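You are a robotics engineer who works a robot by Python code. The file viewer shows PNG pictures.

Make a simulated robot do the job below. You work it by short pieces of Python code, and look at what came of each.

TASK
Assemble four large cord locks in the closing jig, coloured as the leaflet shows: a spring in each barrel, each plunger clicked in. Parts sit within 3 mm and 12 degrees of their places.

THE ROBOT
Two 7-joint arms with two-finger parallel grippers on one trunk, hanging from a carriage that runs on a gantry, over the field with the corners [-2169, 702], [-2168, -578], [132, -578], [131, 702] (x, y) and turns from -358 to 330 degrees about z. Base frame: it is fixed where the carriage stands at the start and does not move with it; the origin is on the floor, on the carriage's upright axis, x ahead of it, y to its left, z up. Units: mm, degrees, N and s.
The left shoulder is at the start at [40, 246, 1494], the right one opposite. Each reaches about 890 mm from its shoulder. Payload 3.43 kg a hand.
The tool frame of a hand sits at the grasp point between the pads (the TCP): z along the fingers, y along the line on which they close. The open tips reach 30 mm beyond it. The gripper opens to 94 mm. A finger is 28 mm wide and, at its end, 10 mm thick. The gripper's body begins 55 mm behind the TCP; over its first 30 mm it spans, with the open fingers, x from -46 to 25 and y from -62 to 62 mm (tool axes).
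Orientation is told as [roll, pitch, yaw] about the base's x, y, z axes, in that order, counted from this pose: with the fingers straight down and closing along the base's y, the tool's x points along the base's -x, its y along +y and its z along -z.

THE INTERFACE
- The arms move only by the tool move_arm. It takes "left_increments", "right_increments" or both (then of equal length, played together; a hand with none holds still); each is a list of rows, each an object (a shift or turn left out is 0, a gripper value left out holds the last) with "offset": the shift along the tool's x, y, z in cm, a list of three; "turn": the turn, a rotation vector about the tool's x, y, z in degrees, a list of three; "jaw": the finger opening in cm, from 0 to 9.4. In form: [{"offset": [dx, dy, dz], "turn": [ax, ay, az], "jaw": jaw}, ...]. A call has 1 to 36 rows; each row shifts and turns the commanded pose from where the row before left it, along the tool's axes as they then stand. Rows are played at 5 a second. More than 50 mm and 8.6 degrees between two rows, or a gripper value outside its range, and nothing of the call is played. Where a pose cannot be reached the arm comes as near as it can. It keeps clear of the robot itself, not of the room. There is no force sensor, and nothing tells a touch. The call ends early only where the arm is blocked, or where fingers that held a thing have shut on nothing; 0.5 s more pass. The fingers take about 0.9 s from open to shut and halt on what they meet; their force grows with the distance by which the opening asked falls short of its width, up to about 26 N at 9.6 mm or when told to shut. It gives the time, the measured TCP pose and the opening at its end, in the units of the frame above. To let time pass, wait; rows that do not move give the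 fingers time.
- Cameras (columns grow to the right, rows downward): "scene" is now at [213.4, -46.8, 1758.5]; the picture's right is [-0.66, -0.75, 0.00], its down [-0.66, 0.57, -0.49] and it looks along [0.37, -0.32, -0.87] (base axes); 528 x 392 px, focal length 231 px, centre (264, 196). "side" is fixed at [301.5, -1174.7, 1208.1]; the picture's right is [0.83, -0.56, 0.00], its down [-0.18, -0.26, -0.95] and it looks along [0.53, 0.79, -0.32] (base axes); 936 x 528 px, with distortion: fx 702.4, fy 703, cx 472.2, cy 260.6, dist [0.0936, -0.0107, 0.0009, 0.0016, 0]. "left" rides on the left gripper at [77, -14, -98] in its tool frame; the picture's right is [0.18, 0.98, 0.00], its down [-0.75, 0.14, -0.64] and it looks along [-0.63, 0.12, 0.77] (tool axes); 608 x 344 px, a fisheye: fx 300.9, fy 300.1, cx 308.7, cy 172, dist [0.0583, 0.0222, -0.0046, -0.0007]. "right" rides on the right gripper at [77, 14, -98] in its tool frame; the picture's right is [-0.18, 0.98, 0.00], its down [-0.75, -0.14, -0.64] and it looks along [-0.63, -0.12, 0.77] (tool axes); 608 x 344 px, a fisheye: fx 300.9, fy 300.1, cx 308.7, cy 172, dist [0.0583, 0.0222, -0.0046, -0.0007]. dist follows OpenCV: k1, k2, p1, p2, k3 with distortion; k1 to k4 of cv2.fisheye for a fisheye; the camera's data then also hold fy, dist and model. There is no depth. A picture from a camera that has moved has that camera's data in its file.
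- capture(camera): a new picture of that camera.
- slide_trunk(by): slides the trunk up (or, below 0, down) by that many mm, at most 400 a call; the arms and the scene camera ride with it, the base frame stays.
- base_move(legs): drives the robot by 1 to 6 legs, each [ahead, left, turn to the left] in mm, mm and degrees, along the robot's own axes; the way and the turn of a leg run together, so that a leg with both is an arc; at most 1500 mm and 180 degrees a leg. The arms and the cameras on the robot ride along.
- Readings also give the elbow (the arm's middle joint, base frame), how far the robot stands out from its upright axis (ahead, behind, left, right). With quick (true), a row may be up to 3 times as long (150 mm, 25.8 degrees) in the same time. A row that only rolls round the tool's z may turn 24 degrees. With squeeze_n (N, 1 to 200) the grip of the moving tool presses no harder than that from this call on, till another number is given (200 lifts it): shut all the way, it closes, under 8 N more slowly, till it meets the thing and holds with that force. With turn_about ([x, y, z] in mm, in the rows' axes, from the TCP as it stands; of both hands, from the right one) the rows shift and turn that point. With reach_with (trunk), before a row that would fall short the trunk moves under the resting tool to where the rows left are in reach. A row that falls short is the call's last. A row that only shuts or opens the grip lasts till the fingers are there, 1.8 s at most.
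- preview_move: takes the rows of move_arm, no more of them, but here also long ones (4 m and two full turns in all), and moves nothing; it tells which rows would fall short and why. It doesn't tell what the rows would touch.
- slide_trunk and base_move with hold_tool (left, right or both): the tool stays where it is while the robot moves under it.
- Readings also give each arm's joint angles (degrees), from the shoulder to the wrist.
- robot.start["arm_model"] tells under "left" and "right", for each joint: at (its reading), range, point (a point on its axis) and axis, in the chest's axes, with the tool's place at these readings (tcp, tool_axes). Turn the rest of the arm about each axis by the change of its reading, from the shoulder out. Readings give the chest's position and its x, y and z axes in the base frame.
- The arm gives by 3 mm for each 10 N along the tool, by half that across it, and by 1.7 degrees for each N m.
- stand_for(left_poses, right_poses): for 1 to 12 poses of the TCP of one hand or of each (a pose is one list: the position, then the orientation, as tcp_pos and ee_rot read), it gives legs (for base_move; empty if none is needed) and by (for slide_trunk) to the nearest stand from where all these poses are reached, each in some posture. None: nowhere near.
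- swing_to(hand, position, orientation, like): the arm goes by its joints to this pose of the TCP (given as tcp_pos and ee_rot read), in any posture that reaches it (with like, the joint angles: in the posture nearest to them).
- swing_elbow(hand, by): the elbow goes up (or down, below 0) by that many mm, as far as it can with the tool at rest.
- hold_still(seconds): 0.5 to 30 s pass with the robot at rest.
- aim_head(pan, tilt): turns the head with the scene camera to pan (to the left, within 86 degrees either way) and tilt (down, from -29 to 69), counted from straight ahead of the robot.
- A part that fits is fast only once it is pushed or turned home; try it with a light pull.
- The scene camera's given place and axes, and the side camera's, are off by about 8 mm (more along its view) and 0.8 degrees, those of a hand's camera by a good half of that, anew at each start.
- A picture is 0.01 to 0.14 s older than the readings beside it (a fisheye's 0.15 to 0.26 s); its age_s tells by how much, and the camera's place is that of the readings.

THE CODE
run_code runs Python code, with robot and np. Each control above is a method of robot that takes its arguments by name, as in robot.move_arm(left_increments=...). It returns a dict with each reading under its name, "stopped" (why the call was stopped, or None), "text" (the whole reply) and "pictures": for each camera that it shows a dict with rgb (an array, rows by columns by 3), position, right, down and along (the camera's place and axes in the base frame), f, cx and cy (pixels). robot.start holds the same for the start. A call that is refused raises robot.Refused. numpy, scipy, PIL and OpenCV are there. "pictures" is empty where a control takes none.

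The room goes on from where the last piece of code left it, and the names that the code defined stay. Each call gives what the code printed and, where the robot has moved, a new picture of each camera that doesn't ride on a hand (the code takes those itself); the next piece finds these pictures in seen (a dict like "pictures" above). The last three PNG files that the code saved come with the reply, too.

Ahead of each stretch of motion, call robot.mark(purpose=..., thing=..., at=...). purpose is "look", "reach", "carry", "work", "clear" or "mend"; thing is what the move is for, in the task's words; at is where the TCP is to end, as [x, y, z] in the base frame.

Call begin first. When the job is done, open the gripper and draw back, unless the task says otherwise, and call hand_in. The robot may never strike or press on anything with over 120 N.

Request:
begin()

```text
The code runs in /workdir/runs/start0.
t: 0.0
left_tcp_pos: [463.5, 15.2, 1028.8]
left_ee_rot: [0.0, 0.1, 0.1]
left_gripper_width: 93.8
left_joint angles: [13.8, -7.8, -26.9, 85.9, -2.8, -101.7, 30.7]
left_elbow: [147.3, 187.1, 1179.4]
right_tcp_pos: [279.2, -274.5, 1003.3]
right_ee_rot: [0.0, 0.0, -0.1]
right_gripper_width: 93.8
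right_joint angles: [-21.9, 15.2, -14.4, 121.8, 51.9, -100.5, -32.2]
right_elbow: [-56.4, -328.5, 1177.5]
trunk travel left (down, up): [-647.0, 134.0]
robot x, y, heading: [-1.6, -1.9, -0.3]
stands out: [516.0, 124.0, 311.0, 395.0]
chest position: [0.0, -0.6, 1494.1]
chest axes: [[1.0, 0.0, 0.0], [0.0, 1.0, 0.0], [0.0, 0.0, 1.0]]
head pan, tilt: [-41.2, 60.7]
at 0 s; pictures: scene, side
```

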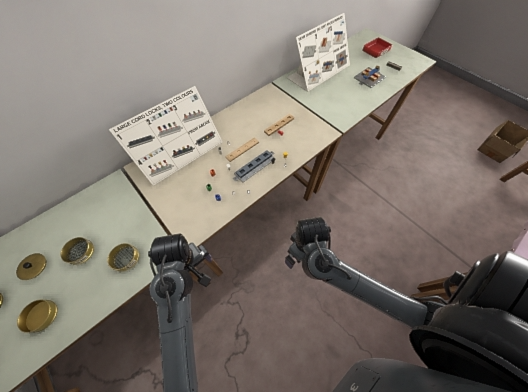

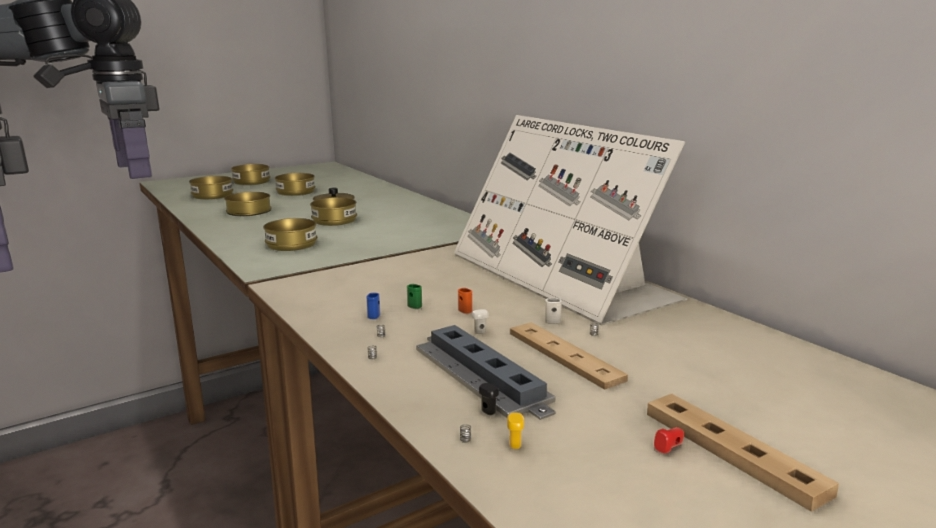

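```python
import cv2, json
from PIL import Image
s=robot.start
print(s.keys())
for k,v in s.items():
    if k not in('pictures','text'): print(k,v)
for c,p in s['pictures'].items():
    print(c,{k:v for k,v in p.items() if k!='rgb'})
def save(name,rgb,box=None,sc=1):
    im=Image.fromarray(np.asarray(rgb).astype(np.uint8))
    if box: im=im.crop(box)
    im=im.resize((int(im.width*sc),int(im.height*sc)),Image.LANCZOS)
    im.save(name)
side0=s['pictures']['side']; scene0=s['pictures']['scene']
save('a.png',side0['rgb'],(440,100,700,330),5)
save('b.png',side0['rgb'],(340,260,720,480),4)
save('c.png',scene0['rgb'],(100,70,320,220),6)
```

```text
dict_keys(['stopped', 'text', 't', 'left_tcp_pos', 'left_ee_rot', 'left_gripper_width', 'left_joint angles', 'left_elbow', 'right_tcp_pos', 'right_ee_rot', 'right_gripper_width', 'right_joint angles', 'right_elbow', 'trunk travel left (down, up)', 'robot x, y, heading', 'stands out', 'chest position', 'chest axes', 'head pan, tilt', 'pictures', 'arm_model'])
stopped None
t 0.0
left_tcp_pos [463.5, 15.2, 1028.8]
left_ee_rot [0.0, 0.1, 0.1]
left_gripper_width 93.8
left_joint angles [13.8, -7.8, -26.9, 85.9, -2.8, -101.7, 30.7]
left_elbow [147.3, 187.1, 1179.4]
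right_tcp_pos [279.2, -274.5, 1003.3]
right_ee_rot [0.0, 0.0, -0.1]
right_gripper_width 93.8
right_joint angles [-21.9, 15.2, -14.4, 121.8, 51.9, -100.5, -32.2]
right_elbow [-56.4, -328.5, 1177.5]
trunk travel left (down, up) [-647.0, 134.0]
robot x, y, heading [-1.6, -1.9, -0.3]
stands out [516.0, 124.0, 311.0, 395.0]
chest position [0.0, -0.6, 1494.1]
chest axes [[1.0, 0.0, 0.0], [0.0, 1.0, 0.0], [0.0, 0.0, 1.0]]
head pan, tilt [-41.2, 60.7]
arm_model {'left': {'at': [13.77, -7.81, -26.86, 85.94, -2.84, -101.73, 30.67], 'range': [[-66.0, 170.0], [-23.0, 147.0], [-147.0, 147.0], [2.0, 144.0], [-84.0, 84.0], [-115.0, 115.0], [-172.0, 172.0]], 'point': [[40.0, 173.2, 0.0], [40.0, 246.2, 0.0], [64.0, 232.4, -97.8], [146.6, 186.2, -317.5], [397.2, 53.8, -290.6], [463.1, 14.8, -274.7], [463.1, 14.8, -329.7]], 'axis': [[0.0, -1.0, 0.0], [0.9712, 0.0, 0.2381], [-0.2359, 0.1358, 0.9622], [-0.4677, -0.8838, 0.0101], [-0.1749, 0.1038, 0.9791], [-0.5101, -0.8601, 0.0], [-0.0001, 0.0001, 1.0]], 'slides': [False, False, False, False, False, False, False], 'tcp': [463.1, 14.8, -464.7], 'tool_axes': [[-1.0, -0.0001, -0.0001], [-0.0001, 1.0, -0.0001], [0.0001, -0.0001, -1.0]]}, 'right': {'at': [-21.91, 15.22, -14.39, 121.78, 51.88, -100.53, -32.22], 'range': [[-66.0, 170.0], [-23.0, 147.0], [-147.0, 147.0], [2.0, 144.0], [-84.0, 84.0], [-115.0, 115.0], [-172.0, 172.0]], 'point': [[40.0, -173.2, 0.0], [40.0, -246.2, 0.0], [3.4, -272.9, -91.0], [-54.7, -327.6, -316.5], [214.2, -233.8, -315.3], [279.2, -274.8, -301.1], [279.2, -274.8, -356.1]], 'axis': [[0.0, -1.0, 0.0], [-0.9278, 0.0, 0.3732], [-0.3601, -0.2625, -0.8952], [0.3254, -0.9347, 0.1432], [0.1543, -0.0969, -0.9833], [-0.5331, -0.8461, -0.0003], [-0.0003, 0.0005, -1.0]], 'slides': [False, False, False, False, False, False, False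], 'tcp': [279.2, -274.7, -491.1], 'tool_axes': [[-1.0, -0.0001, 0.0003], [-0.0001, 1.0, 0.0005], [-0.0003, 0.0005, -1.0]]}}
scene {'position': array([ 213.4,  -46.8, 1758.5]), 'right': array([-0.6589, -0.7522,  0.    ]), 'down': array([-0.6562,  0.5748, -0.4889]), 'along': array([ 0.3678, -0.3222, -0.8723]), 'f': 231.3, 'cx': 264.0, 'cy': 196.0, 'age_s': 0.033}
right {'position': array([ 203. , -258.8, 1099.7]), 'right': array([1.847e-01, 9.828e-01, 6.000e-04]), 'down': array([ 0.7545, -0.1421,  0.6407]), 'along': array([ 0.6297, -0.1179, -0.7678]), 'f': 300.9, 'cx': 308.7, 'cy': 172.0, 'fy': 300.1, 'dist': array([ 0.0583,  0.0222, -0.0046, -0.0007]), 'model': 'fisheye', 'age_s': 0.185}
left {'position': array([3.8620e+02, 1.1000e+00, 1.1272e+03]), 'right': array([-0.1845,  0.9829, -0.    ]), 'down': array([0.7529, 0.1413, 0.6428]), 'along': array([ 0.6318,  0.1186, -0.766 ]), 'f': 300.9, 'cx': 308.7, 'cy': 172.0, 'fy': 300.1, 'dist': array([ 0.0583,  0.0222, -0.0046, -0.0007]), 'model': 'fisheye', 'age_s': 0.23}
side {'position': array([  301.5, -1174.7,  1208.1]), 'right': array([ 0.8316, -0.5554,  0.    ]), 'down': array([-0.1764, -0.2641, -0.9482]), 'along': array([ 0.5267,  0.7885, -0.3176]), 'f': 702.4, 'cx': 472.2, 'cy': 260.6, 'fy': 703.0, 'dist': array([ 0.0936, -0.0107,  0.0009,  0.0016,  0.    ]), 'model': 'radial', 'age_s': 0.039}
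at 0 s; pictures: a.png, b.png, c.png
```

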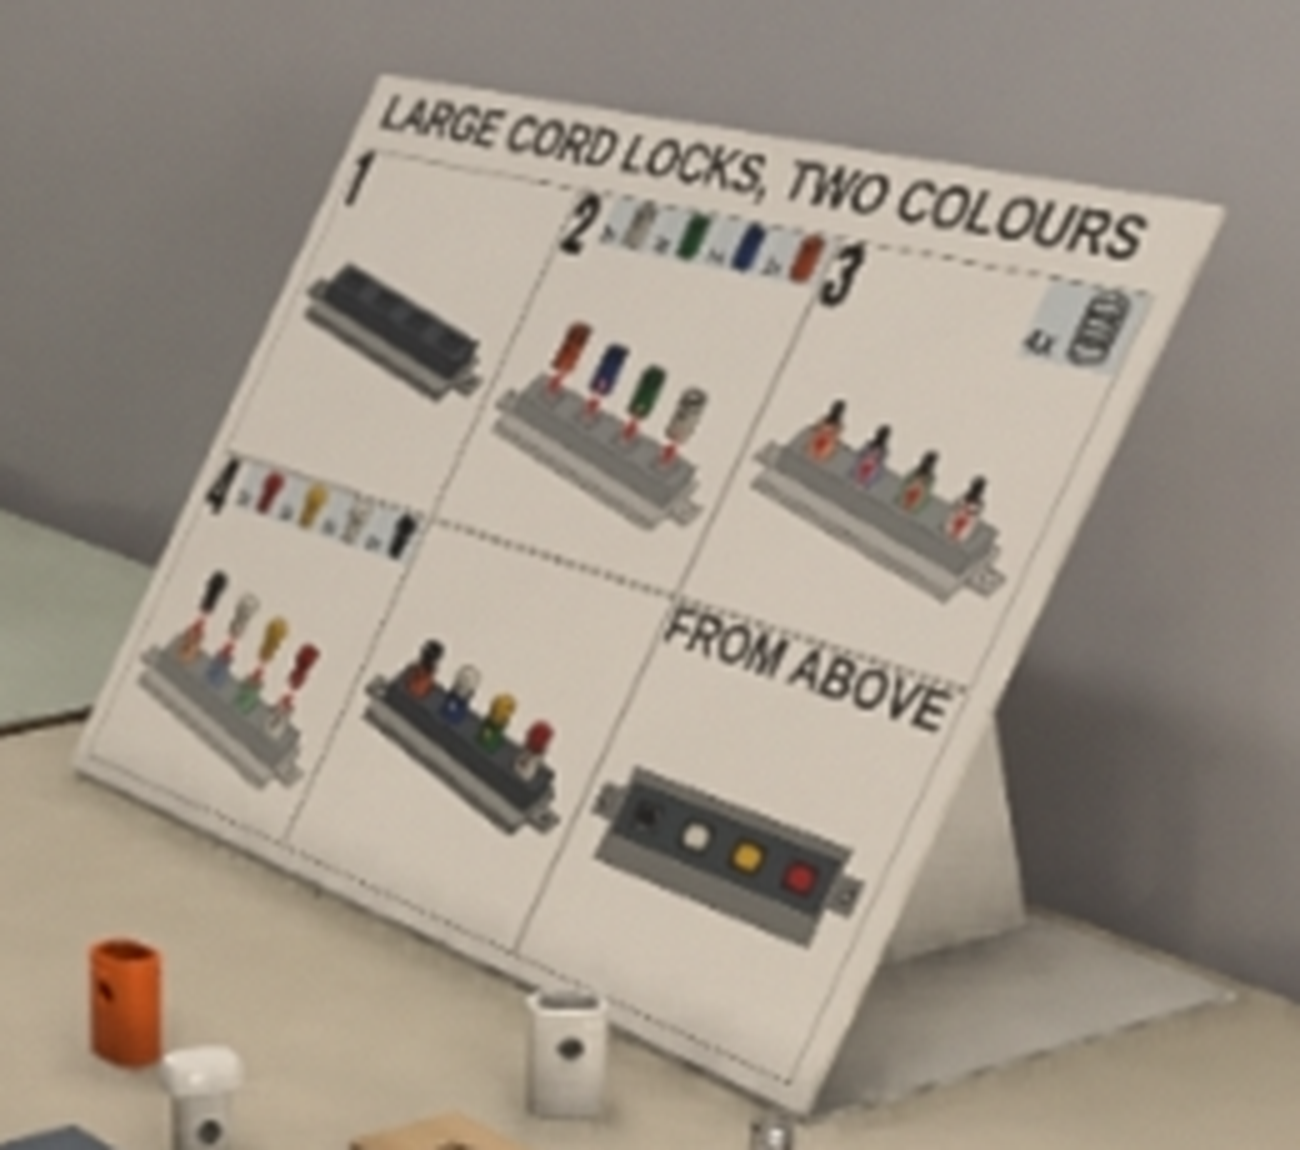

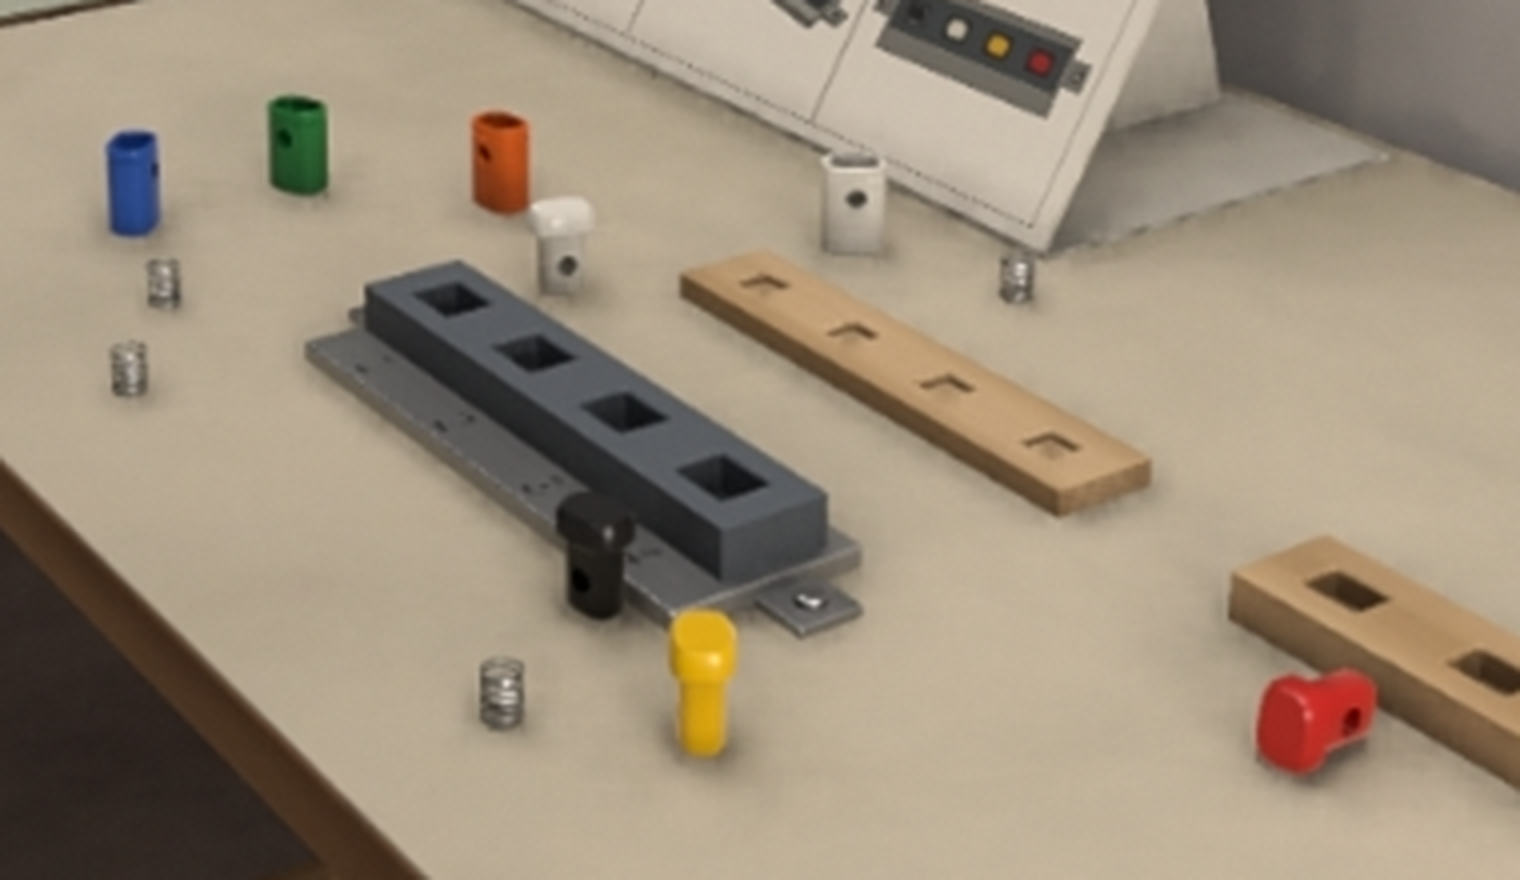

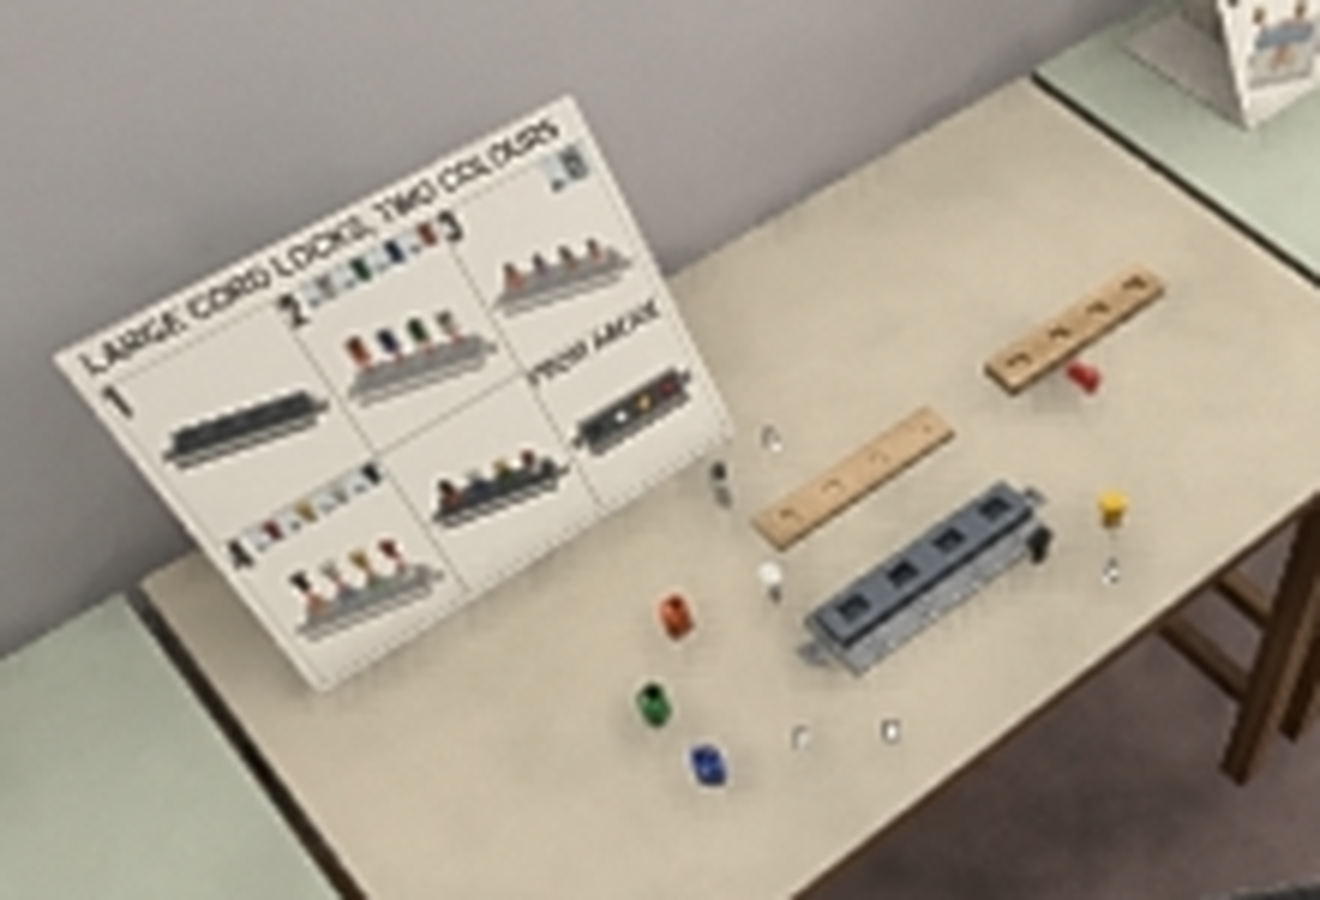

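```python
from scipy.spatial.transform import Rotation as Rot
from scipy.optimize import least_squares
np.set_printoptions(precision=2,suppress=True,linewidth=150)
def K_(p): return np.array([[p['f'],0,p['cx']],[0,p.get('fy',p['f']),p['cy']],[0,0,1.]])
def Rc(p): return np.array([p['right'],p['down'],p['along']],float).T
def ray(p,uv):
    uv=np.array(uv,float).reshape(-1,1,2)
    m=p.get('model')
    if m=='fisheye': n=cv2.fisheye.undistortPoints(uv,K_(p),np.array(p['dist'],float))
    elif m=='radial': n=cv2.undistortPoints(uv,K_(p),np.array(p['dist'],float))
    else: n=cv2.undistortPoints(uv,K_(p),None)
    n=n.reshape(-1,2); d=np.c_[n,np.ones(len(n))]@Rc(p).T
    d/=np.linalg.norm(d,axis=1)[:,None]
    return d if len(d)>1 else d[0]
def proj(p,P):
    P=np.array(P,float).reshape(-1,3); c=(P-p['position'])@Rc(p)
    m=p.get('model'); z=np.zeros(3)
    if m=='fisheye':
        r=np.hypot(c[:,0],c[:,1]); th=np.arctan2(r,c[:,2]); k=p['dist']
        td=th*(1+k[0]*th**2+k[1]*th**4+k[2]*th**6+k[3]*th**8)
        u=np.c_[p['f']*td*c[:,0]/np.maximum(r,1e-9)+p['cx'],p['fy']*td*c[:,1]/np.maximum(r,1e-9)+p['cy']]
    else:
        u=cv2.projectPoints(c.reshape(-1,1,3),z,z,K_(p),np.array(p['dist'],float) if m=='radial' else None)[0].reshape(-1,2)
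    return u if len(u)>1 else u[0]
def onz(p,uv,z):
    d=ray(p,uv); o=np.array(p['position'])
    if d.ndim==1: return o+d*(z-o[2])/d[2]
    return o+d*((z-o[2])/d[:,2])[:,None]
def tri(obs):
    A=np.zeros((3,3));b=np.zeros(3)
    for p,uv in obs:
        d=ray(p,uv);M=np.eye(3)-np.outer(d,d);A+=M;b+=M@p['position']
    X=np.linalg.solve(A,b)
    return X,[np.round(proj(p,X)-uv,1) for p,uv in obs]
sb=lambda x,y:(340+x/4-.375,260+y/4-.375)
sc_=lambda x,y:(100+x/6-.42,70+y/6-.42)
pts={'blue':((134,185),(708,765)),'green':((298,146),(654,704)),'orange':((500,163),(676,616)),'white':((854,203),(720,485)),
'pwhite_top':((562,208),(769,573)),'pblack':((595,555),(1038,545)),'pyel_top':((703,632),(1113,504)),'pred':((1312,720),(1084,377)),
's1':((163,284),(801,738)),'s2':((129,369),(891,731)),'s3':((501,693),(1111,573)),'s4':((1016,278),(770,438)),
'h1':((450,298),(852,607)),'h2':((535,352),(902,574)),'h3':((625,412),(949,541)),'h4':((723,477),(995,509)),
'leafL':((80/5*4+400,770/5*4-640),(322,692)),'leafR':((1045,254),(732,434)),'woodc':((1062,515),(955,434))}
for k,(a,b) in pts.items():
    print(k,*tri([(side0,sb(*a)),(scene0,sc_(*b))]))
save('a.png',s['pictures']['left']['rgb'],None,2)
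save('b.png',s['pictures']['right']['rgb'],None,2)
```

```text
blue [ 752.41 -230.7   791.6 ] [array([ 4.8, -3.5]), array([0.9, 1.7])]
green [ 826.79 -230.29  792.26] [array([ 4.6, -3.7]), array([0.8, 1.8])]
orange [ 885.14 -292.97  793.34] [array([ 4.9, -4.2]), array([0.8, 1.9])]
white [ 976.65 -403.77  793.44] [array([ 4.8, -4.4]), array([0.6, 1.8])]
pwhite_top [ 859.95 -373.78  807.57] [array([ 5.1, -4.4]), array([0.7, 1.9])]
pblack [ 738.03 -571.61  794.39] [array([ 7.5, -6.2]), array([0.9, 2. ])]
pyel_top [ 721.86 -643.37  808.94] [array([ 7. , -5.9]), array([0.7, 1.8])]
pred [ 858.4  -738.42  788.25] [array([ 8.8, -8.1]), array([0.6, 2.3])]
s1 [ 728.26 -303.73  782.36] [array([ 5.2, -3.8]), array([0.9, 1.7])]
s2 [ 685.44 -362.81  782.81] [array([ 5.5, -3.9]), array([0.9, 1.6])]
s3 [ 681.26 -605.53  784.2 ] [array([ 7.1, -5.6]), array([0.8, 1.7])]
s4 [ 997.78 -473.75  783.8 ] [array([ 5.6, -5.3]), array([0.6, 2. ])]
h1 [ 789.78 -407.27  801.27] [array([ 5.8, -4.7]), array([0.8, 1.9])]
h2 [ 789.34 -460.7   801.37] [array([ 5.6, -4.6]), array([0.7, 1.8])]
h3 [ 789.33 -513.24  801.48] [array([ 6.1, -5.1]), array([0.7, 1.8])]
h4 [ 788.93 -565.74  801.96] [array([ 6.5, -5.6]), array([0.7, 1.9])]
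leafL [1031.2   -32.89  774.92] [array([ 3.1, -2.7]), array([0.7, 1.5])]
leafR [1031.28 -453.48  777.42] [array([ 5. , -4.7]), array([0.6, 1.8])]
woodc [ 892.73 -607.81  778.45] [array([ 6.9, -6.3]), array([0.6, 2.1])]
at 0 s; pictures: a.png, b.png
```

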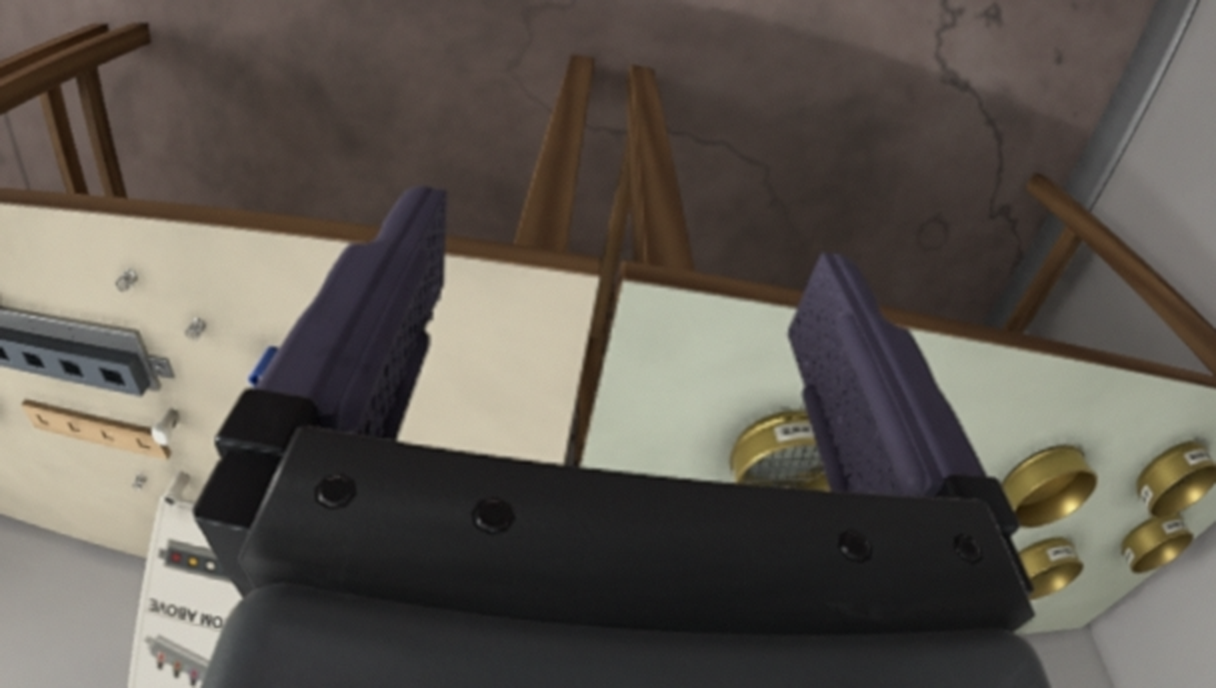

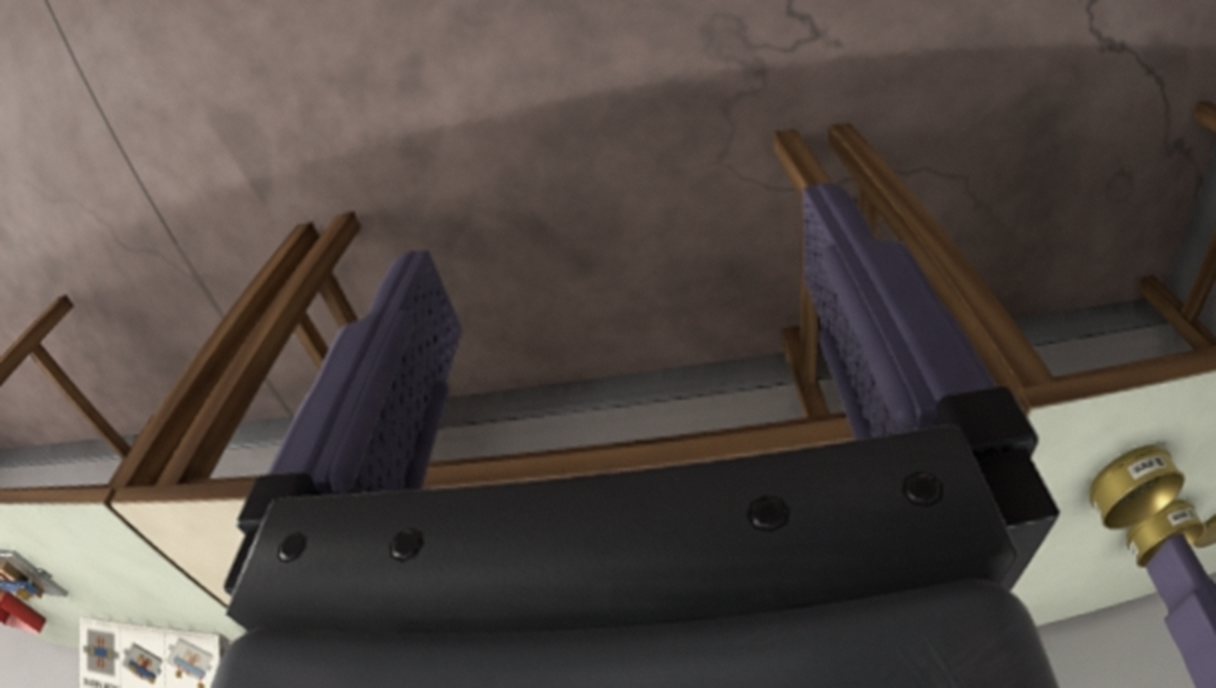

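```python
def cap(c,n=1):
    ps=[robot.capture(camera=c)['pictures'][c] for i in range(n)]
    p=dict(ps[-1]); p['rgb']=np.mean([q['rgb'].astype(np.float32) for q in ps],0)
    if n>1: p['sd']=np.std([q['rgb'].astype(np.float32) for q in ps],0).mean()
    return p
sideA=cap('side',8); print(sideA['sd'])
def ortho(p,z,x0,x1,y0,y1,res):
    xs=np.arange(x1,x0,-1/res); ys=np.arange(y1,y0,-1/res)
    X,Y=np.meshgrid(xs,ys,indexing='ij')
    uv=proj(p,np.c_[X.ravel(),Y.ravel(),np.full(X.size,z)]).reshape(X.shape+(2,)).astype(np.float32)
    return np.clip(cv2.remap(np.asarray(p['rgb'],np.float32),uv[...,0],uv[...,1],cv2.INTER_CUBIC),0,255)
for k in ['h1','h2','h3','h4']: print(onz(sideA,sb(*pts[k][0]),801))
save('a.png',ortho(sideA,801,720,830,-610,-340,5))
src=np.float32([[440+380/5,100+75/5],[440+1226/5,100+207/5],[440+806/5,100+1116/5],[440+74/5,100+768/5]])-.4
H=cv2.getPerspectiveTransform(src,np.float32([[0,0],[1600,0],[1600,1130],[0,1130]]))
save('b.png',np.clip(cv2.warpPerspective(sideA['rgb'],H,(1600,1130),flags=cv2.INTER_LANCZOS4),0,255))
tiles=[]
for k in ['blue','green','orange','white','pwhite_top','pblack','pyel_top','pred']:
    u,v=sb(*pts[k][0]); 
    if 'top' in k: v+=10
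    t=sideA['rgb'][int(v)-22:int(v)+23,int(u)-20:int(u)+21]
    tiles.append(np.clip(cv2.resize(t,None,fx=9,fy=9,interpolation=cv2.INTER_LANCZOS4),0,255))
save('c.png',np.vstack([np.hstack(tiles[:4]),np.hstack(tiles[4:])]))
```

```text
0.69436854
[ 774.92 -415.71  801.  ]
[ 775.55 -467.8   801.  ]
[ 775.04 -519.9   801.  ]
[ 774.71 -571.31  801.  ]
at 0 s; pictures: a.png, b.png, c.png
```

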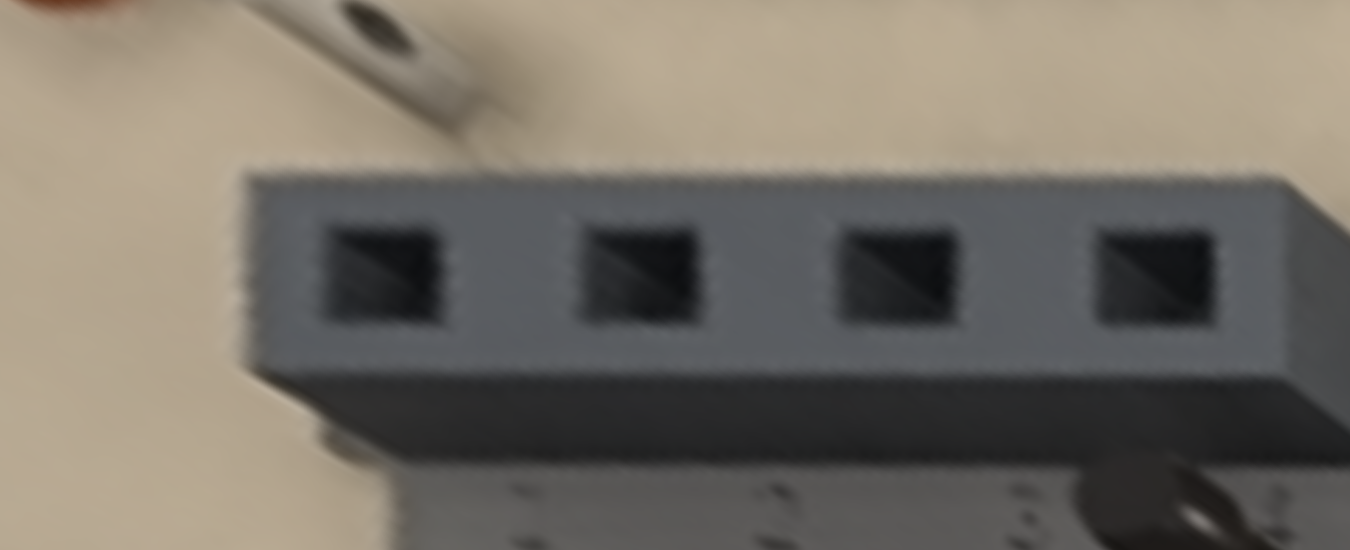

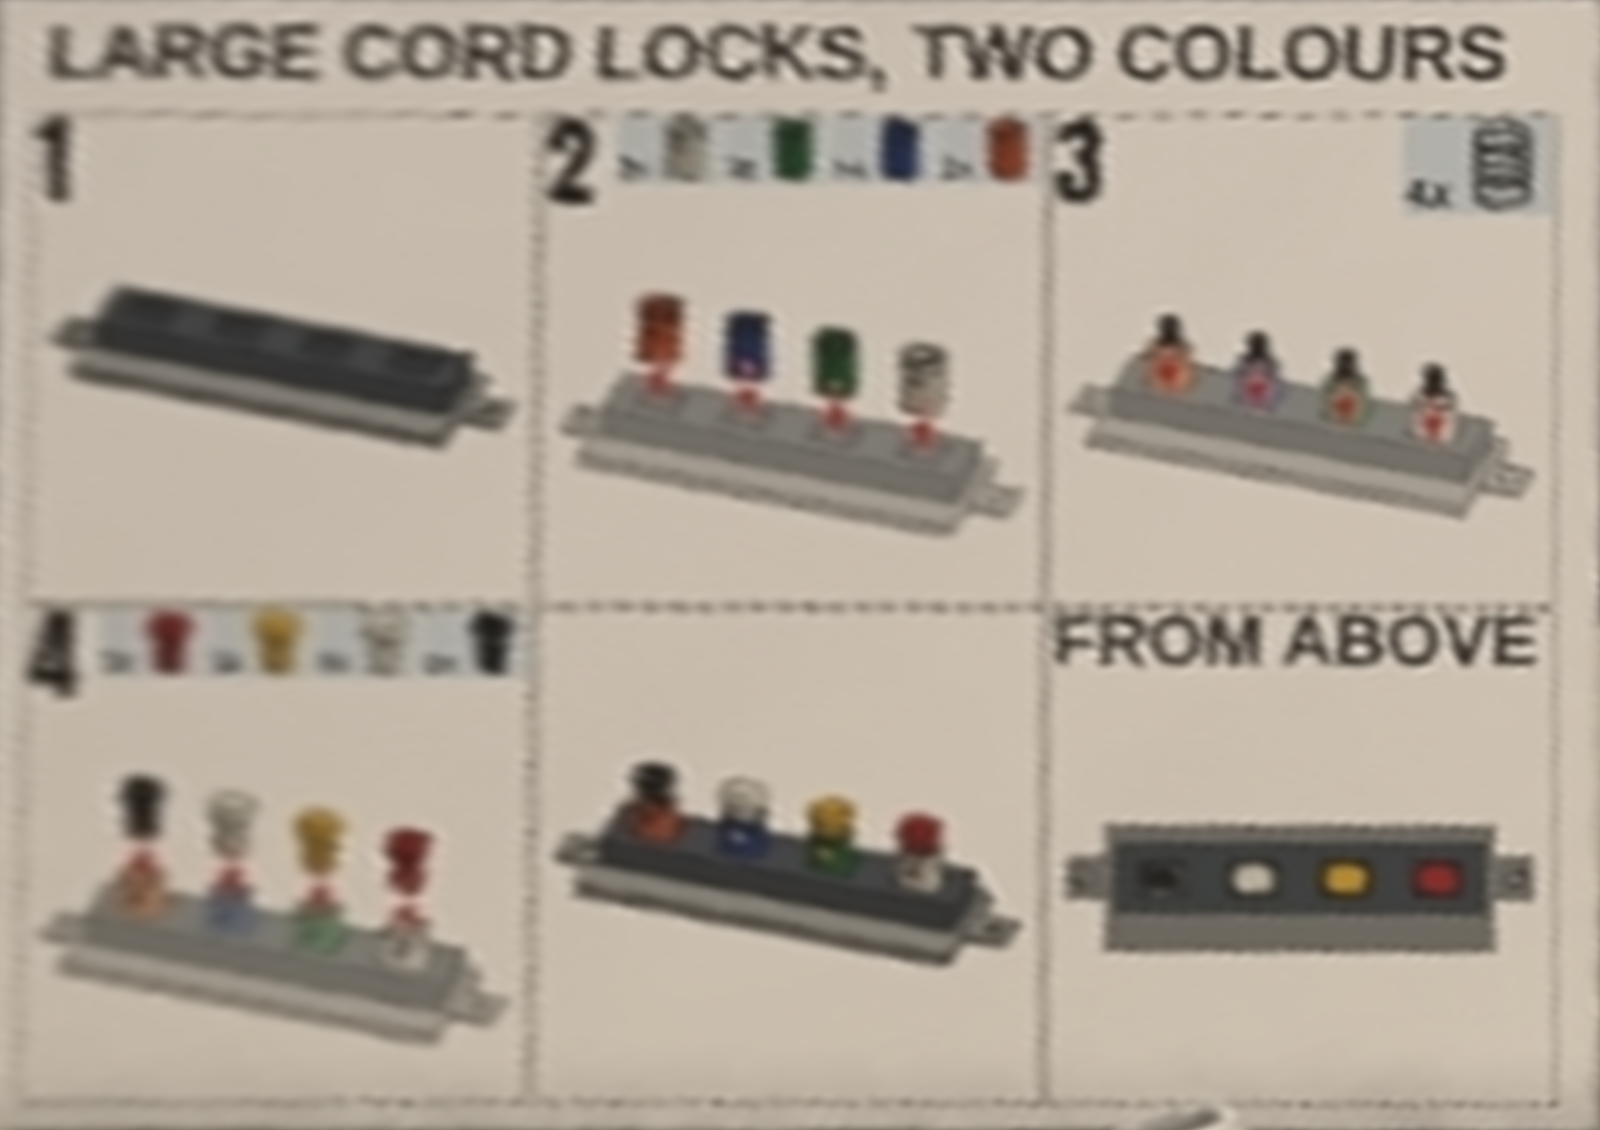

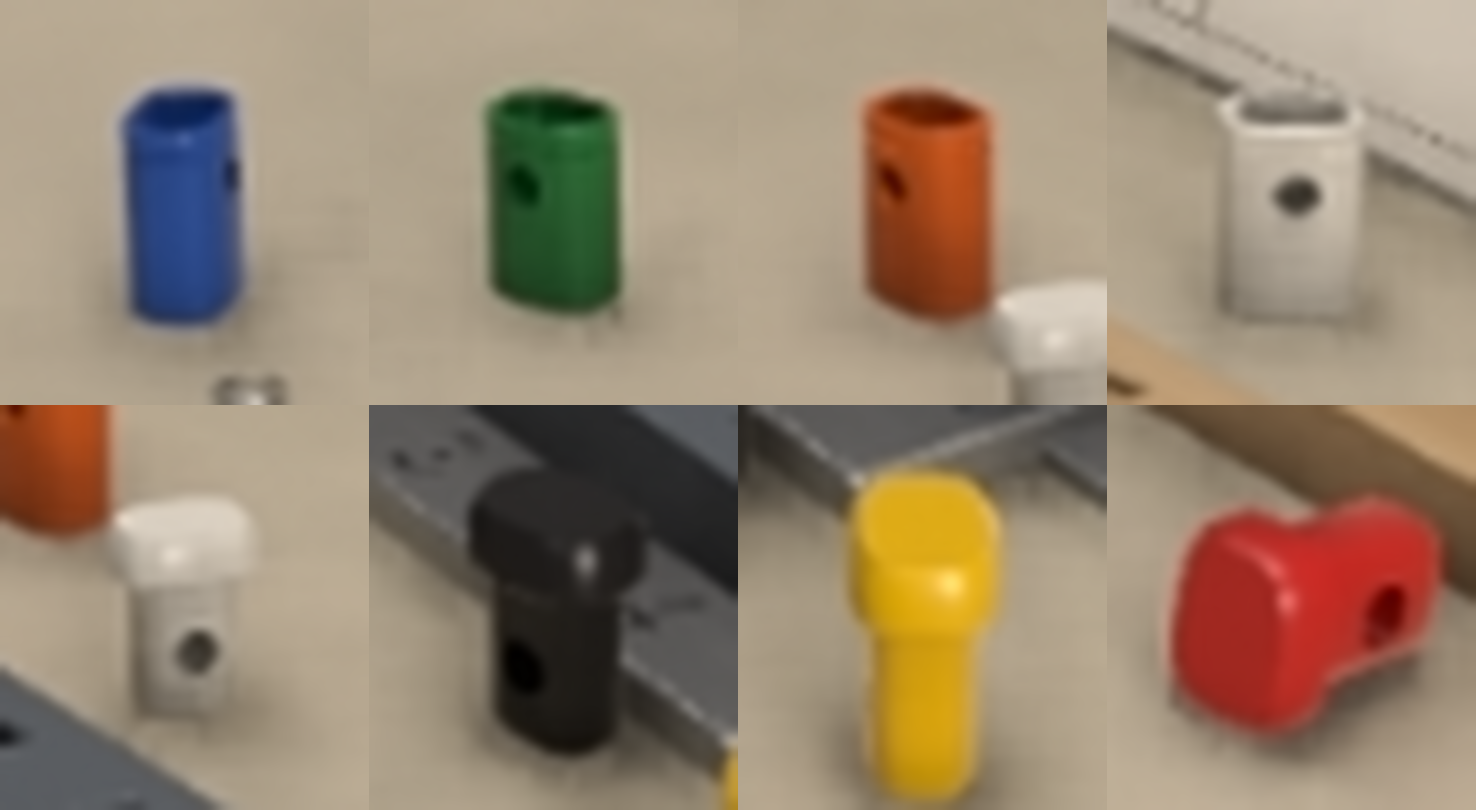

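```python
R0=np.diag([-1.,1,-1])
def Rrpy(r): return Rot.from_euler('xyz',r,degrees=True).as_matrix()@R0
def rpy(R): return Rot.from_matrix(R@R0.T).as_euler('xyz',degrees=True)
am=s['arm_model']['left']
def fk(q):
    R=np.eye(3);t=np.zeros(3);P=[]
    for i in range(7):
        a=np.array(am['axis'][i]);a/=np.linalg.norm(a);p=np.array(am['point'][i])
        P.append(R@p+t)
        Ri=Rot.from_rotvec(a*np.radians(q[i]-am['at'][i])).as_matrix()
        t=R@(p-Ri@p)+t;R=R@Ri
    return R@am['tcp']+t,R@np.array(am['tool_axes']).T,P
rng=np.array(am['range']);mid=rng.mean(1);half=(rng[:,1]-rng[:,0])/2
def ik(pos,R,st,q0=None):
    Rb=Rot.from_euler('z',st[3],degrees=True).as_matrix()
    p=Rb.T@(np.array(pos)-st[:3]);Rl=Rb.T@R
    def f(q):
        a,b,_=fk(q)
        return np.r_[a-p,200*Rot.from_matrix(b@Rl.T).as_rotvec(),((q-mid)/half)**2*1.0]
    r=least_squares(f,np.array(am['at']) if q0 is None else q0,bounds=(rng[:,0],rng[:,1]),max_nfev=60)
    return r.x,np.linalg.norm(r.fun[:6]),Rb@fk(r.x)[2][3]+st[:3]
poses={'orange':[880,-295,828,0,0,-81],'blue':[748,-233,828,0,0,-143],'blue2':[748,-233,828,0,0,37],'white':[977,-405,828,0,0,-35],'h1':[785,-410,900,0,0,-90],'h4':[785,-568,830,0,0,-90],
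's4':[998,-475,812,0,0,-90],'s2':[682,-365,812,0,0,-90],'s3':[678,-607,812,0,0,-90],'yel':[718,-645,828,0,0,-128],'red':[835,-742,802,0,-45,10],'redin':[785,-585,860,0,45,-90],'redin2':[785,-550,860,0,45,90]}
print(robot.stand_for(left_poses=[v for k,v in poses.items() if k not in('blue2','redin2')])['text'])
for st in ([125,-520,1294,-65],[125,-600,1270,-60]):
    st=np.array(st,float);print(st)
    for k,v in poses.items():
        q,e,el=ik(v[:3],Rrpy(v[3:]),st); print(k,q.round(0),round(e,1),el.round(0))
```

```text
legs: [[131.5, -450.0, 0.0], [0.0, 0.0, -60.0]]
by: -400.0
[ 125. -520. 1294.  -65.]
orange [  5.  27.  86.  70. -23. -97. -79.] 0.0 [ 538. -399. 1006.]
blue [   6.   12.  108.   92.  -40. -105. -147.] 0.0 [ 468. -434.  970.]
blue2 [  -5.    9.   88.   94.   21. -104.   -7.] 0.0 [ 432. -393.  966.]
white [ 21.  40.  61.  42.  16. -86. -54.] 0.0 [ 623. -443. 1072.]
h1 [   3.    8.   71.  107.   -0. -115.  -96.] 1.1 [ 446. -444.  964.]
h4 [   4.    7.   47.   96.    8. -104.  -80.] 0.0 [ 442. -466.  963.]
s4 [ 30.  46.  49.  24.  -7. -77. -81.] 0.0 [ 655. -457. 1115.]
s2 [  -2.  -10.   80.  113.    0. -102. -106.] 0.0 [ 335. -460.  955.]
s3 [  -9.    2.   28.  109.   28. -103.  -79.] 0.0 [ 381. -418.  956.]
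yel [   1.    2.   35.  102.    4. -105. -102.] 0.0 [ 407. -469.  957.]
red [ 11.  35. -24.  76.  33. -74.  63.] 0.0 [ 567. -451. 1020.]
redin [   3.   32.    8.   81.    0. -115.  -46.] 44.5 [ 550. -419. 1011.]
redin2 [  36.    1.   96.   95.   10. -115.   55.] 0.0 [ 482. -612. 1017.]
[ 125. -600. 1270.  -60.]
orange [  5.  32.  87.  65. -25. -98. -83.] 0.0 [ 550. -430. 1001.]
blue [   5.   19.  109.   86.  -41. -107. -151.] 0.0 [ 490. -458.  961.]
blue2 [  -5.   16.   90.   89.   19. -106.  -11.] 0.0 [ 452. -426.  954.]
white [ 21.  43.  60.  41.   9. -88. -52.] 0.0 [ 624. -471. 1061.]
h1 [   3.   11.   73.  106.   -0. -115. -103.] 11.1 [ 453. -489.  944.]
h4 [   4.    7.   50.  100.    6. -108.  -86.] 0.0 [ 436. -514.  939.]
s4 [ 30.  47.  50.  26. -11. -80. -83.] 0.0 [ 649. -486. 1095.]
s2 [   6.   -5.   93.  111.  -19. -107. -104.] 0.0 [ 376. -539.  931.]
s3 [ -12.    2.   31.  114.   28. -107.  -87.] 0.0 [ 363. -459.  934.]
yel [  -2.    2.   36.  109.    9. -109. -112.] 0.0 [ 394. -509.  932.]
red [  4.  39. -20.  87.  32. -76.  61.] 0.0 [ 559. -450. 1002.]
redin [  -4.   33.   12.   91.    0. -115.  -51.] 48.1 [ 529. -424.  989.]
redin2 [  37.    2.   99.   98.    0. -115.   58.] 24.9 [ 497. -663.  998.]
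at 0 s; pictures: scene, side
```

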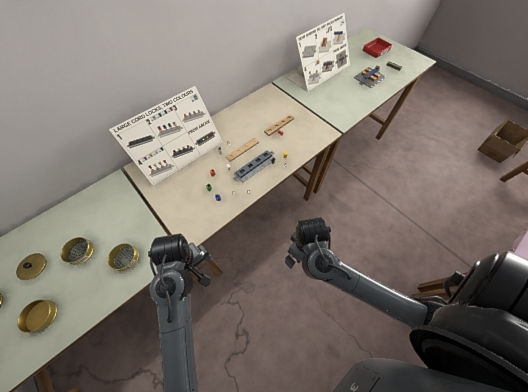

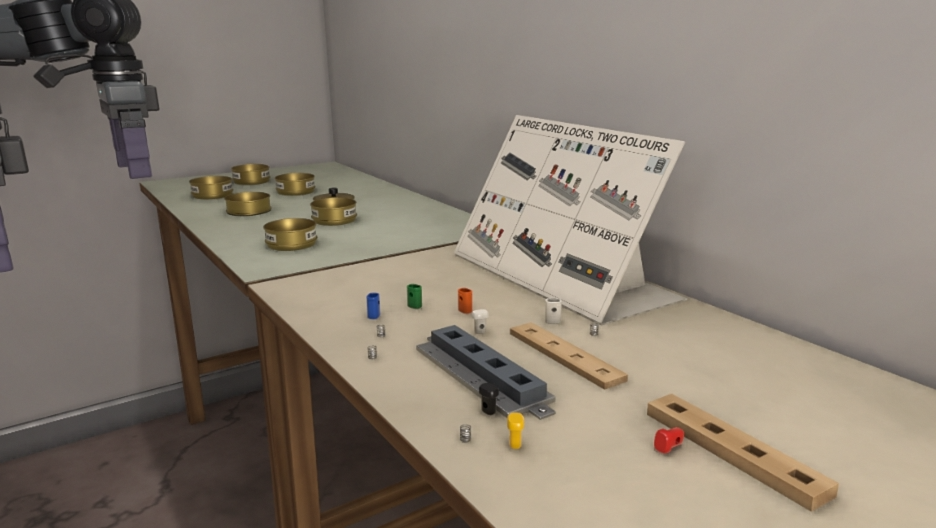

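```python
shots=[]
last={}
def rd(r,quiet=False):
    global last
    last=r
    if not quiet: print('t',r['t'],'stopped',r['stopped'],'tcp',r['left_tcp_pos'],r['left_ee_rot'],'w',r['left_gripper_width'],'q',r['left_joint angles'],'chest',r['chest position'])
    return r
def shot(name=None,n=4,sc=2.5):
    rs=[robot.capture(camera='left') for i in range(n)]
    p=dict(rs[-1]['pictures']['left']); p['rgb']=np.mean([q['pictures']['left']['rgb'].astype(np.float32) for q in rs[1:]],0)
    r=rs[-1] if 'left_tcp_pos' in rs[-1] else last
    p['tcp']=np.array(r['left_tcp_pos'],float);p['R']=Rrpy(r['left_ee_rot']);p['w']=r['left_gripper_width']
    shots.append(p); print('shot',len(shots)-1,p['tcp'],r['left_ee_rot'],p['w'])
    if name: save(name,p['rgb'],None,sc)
    return p
robot.mark(purpose='reach',thing='orange barrel',at=[591,-495,1029])
r=rd(robot.base_move(legs=[[128,-510,0]]));print(r['text'])
p=shot('a.png')
print(robot.capture(camera='left')['text'])
```

```text
t 3.1 stopped None tcp [592.2, -496.0, 1028.5] [0.1, 0.1, 0.0] w 93.8 q [13.8, -7.8, -26.9, 85.9, -2.8, -101.7, 30.7] chest [127.9, -508.3, 1494.9]
t: 3.1
left_tcp_pos: [592.2, -496.0, 1028.5]
left_ee_rot: [0.1, 0.1, 0.0]
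left_gripper_width: 93.8
left_joint angles: [13.8, -7.8, -26.9, 85.9, -2.8, -101.7, 30.7]
left_elbow: [274.5, -321.6, 1172.8]
right_tcp_pos: [406.9, -784.8, 1003.4]
right_ee_rot: [0.1, 0.0, -0.2]
right_gripper_width: 93.8
right_joint angles: [-21.9, 15.2, -14.4, 121.8, 51.9, -100.5, -32.2]
right_elbow: [72.7, -837.6, 1176.5]
trunk travel left (down, up): [-647.0, 134.0]
robot x, y, heading: [130.1, -509.7, -0.1]
stands out: [516.0, 124.0, 311.0, 394.0]
chest position: [127.9, -508.3, 1494.9]
chest axes: [[1.0, -0.0015, -0.0001], [0.0015, 1.0, 0.0005], [0.0001, -0.0005, 1.0]]
head pan, tilt: [-41.2, 60.7]
shot 0 [ 592.2 -496.  1028.5] [0.1, 0.1, 0.0] 93.8
taken
at 3 s; pictures: scene, side, a.png
```

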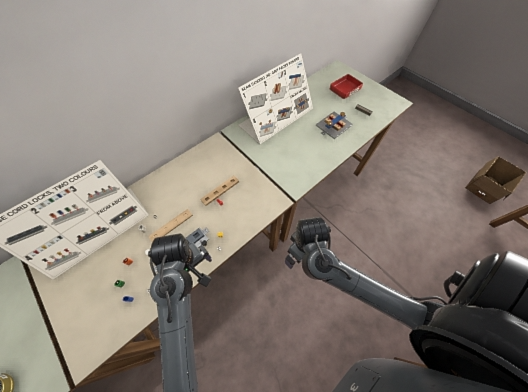

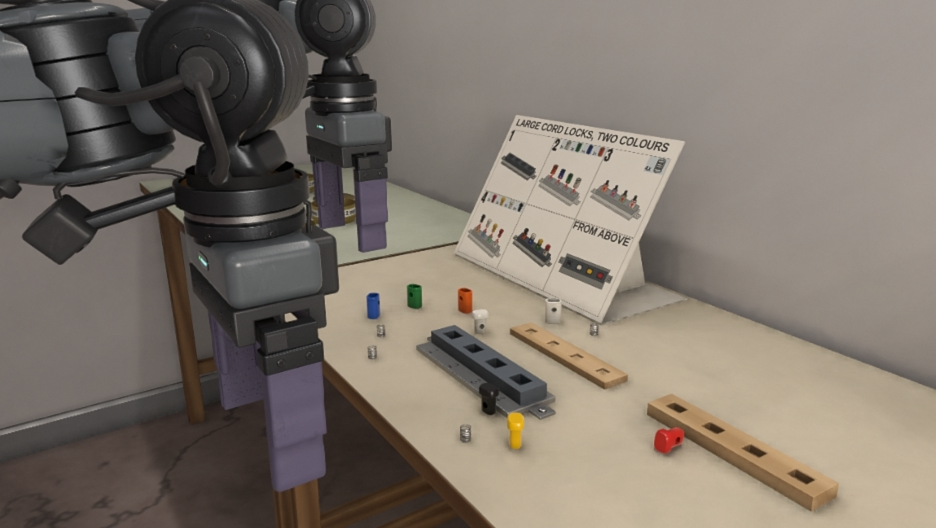

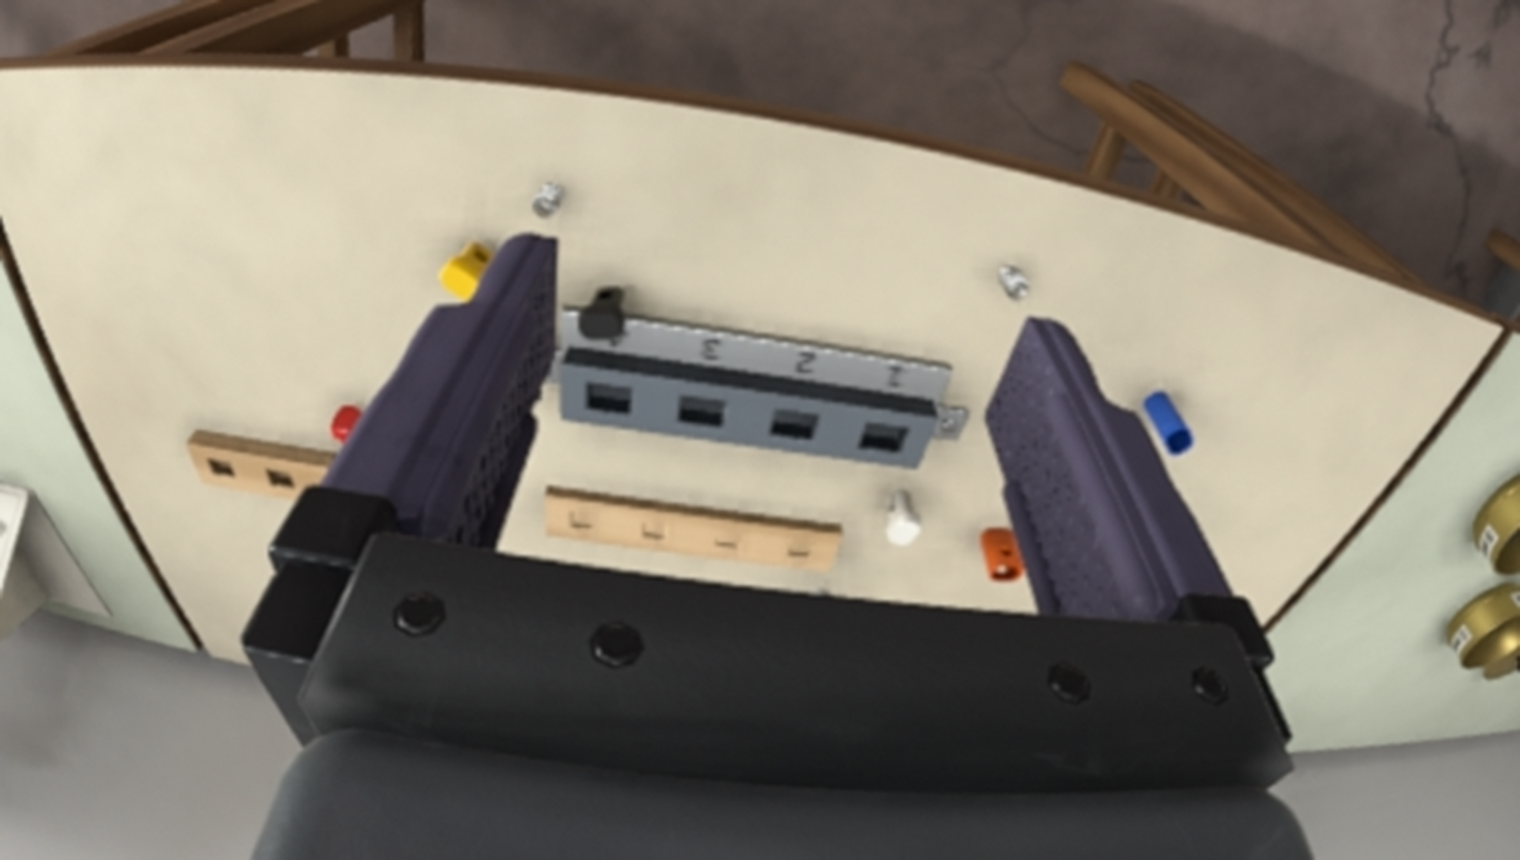

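```python
sides=[]
def sshot(n=4):
    p=cap('side',n);p['tcp']=np.array(last['left_tcp_pos'],float);p['R']=Rrpy(last['left_ee_rot']);p['w']=last['left_gripper_width'];sides.append(p);return p
sshot()
robot.mark(purpose='reach',thing='orange barrel',at=[592,-496,1029])
r=rd(robot.base_move(legs=[[0,0,-72]],hold_tool='left'));print(r['text'])
r=rd(robot.aim_head(pan=86,tilt=45))
```

```text
t 11.1 stopped None tcp [592.1, -494.7, 1029.0] [0.0, 0.2, 0.1] w 93.8 q [-21.5, -6.7, 24.3, 125.1, 13.5, -103.2, 15.9] chest [128.0, -508.7, 1494.9]
t: 11.1
left_tcp_pos: [592.1, -494.7, 1029.0]
left_ee_rot: [0.0, 0.2, 0.1]
left_gripper_width: 93.8
left_joint angles: [-21.5, -6.7, 24.3, 125.1, 13.5, -103.2, 15.9]
left_elbow: [273.3, -336.3, 1171.0]
right_tcp_pos: [69.7, -898.0, 1002.0]
right_ee_rot: [-0.1, 0.0, -54.1]
right_gripper_width: 93.8
right_joint angles: [-21.9, 15.2, -14.4, 121.8, 51.9, -100.5, -32.2]
right_elbow: [-167.9, -660.6, 1178.0]
trunk travel left (down, up): [-647.0, 134.0]
robot x, y, heading: [128.9, -510.4, -53.7]
stands out: [332.0, 130.0, 439.0, 395.0]
chest position: [128.0, -508.7, 1494.9]
chest axes: [[0.588, -0.8089, 0.0], [0.8089, 0.588, 0.0], [0.0, 0.0, 1.0]]
head pan, tilt: [-41.2, 60.7]
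cut short: leg 1
t 13.6 stopped None tcp [592.0, -494.9, 1029.0] [0.0, 0.2, 0.1] w 93.8 q [-21.5, -6.6, 24.2, 125.1, 13.4, -103.2, 16.0] chest [128.0, -508.7, 1494.9]
at 14 s; pictures: scene, side
```

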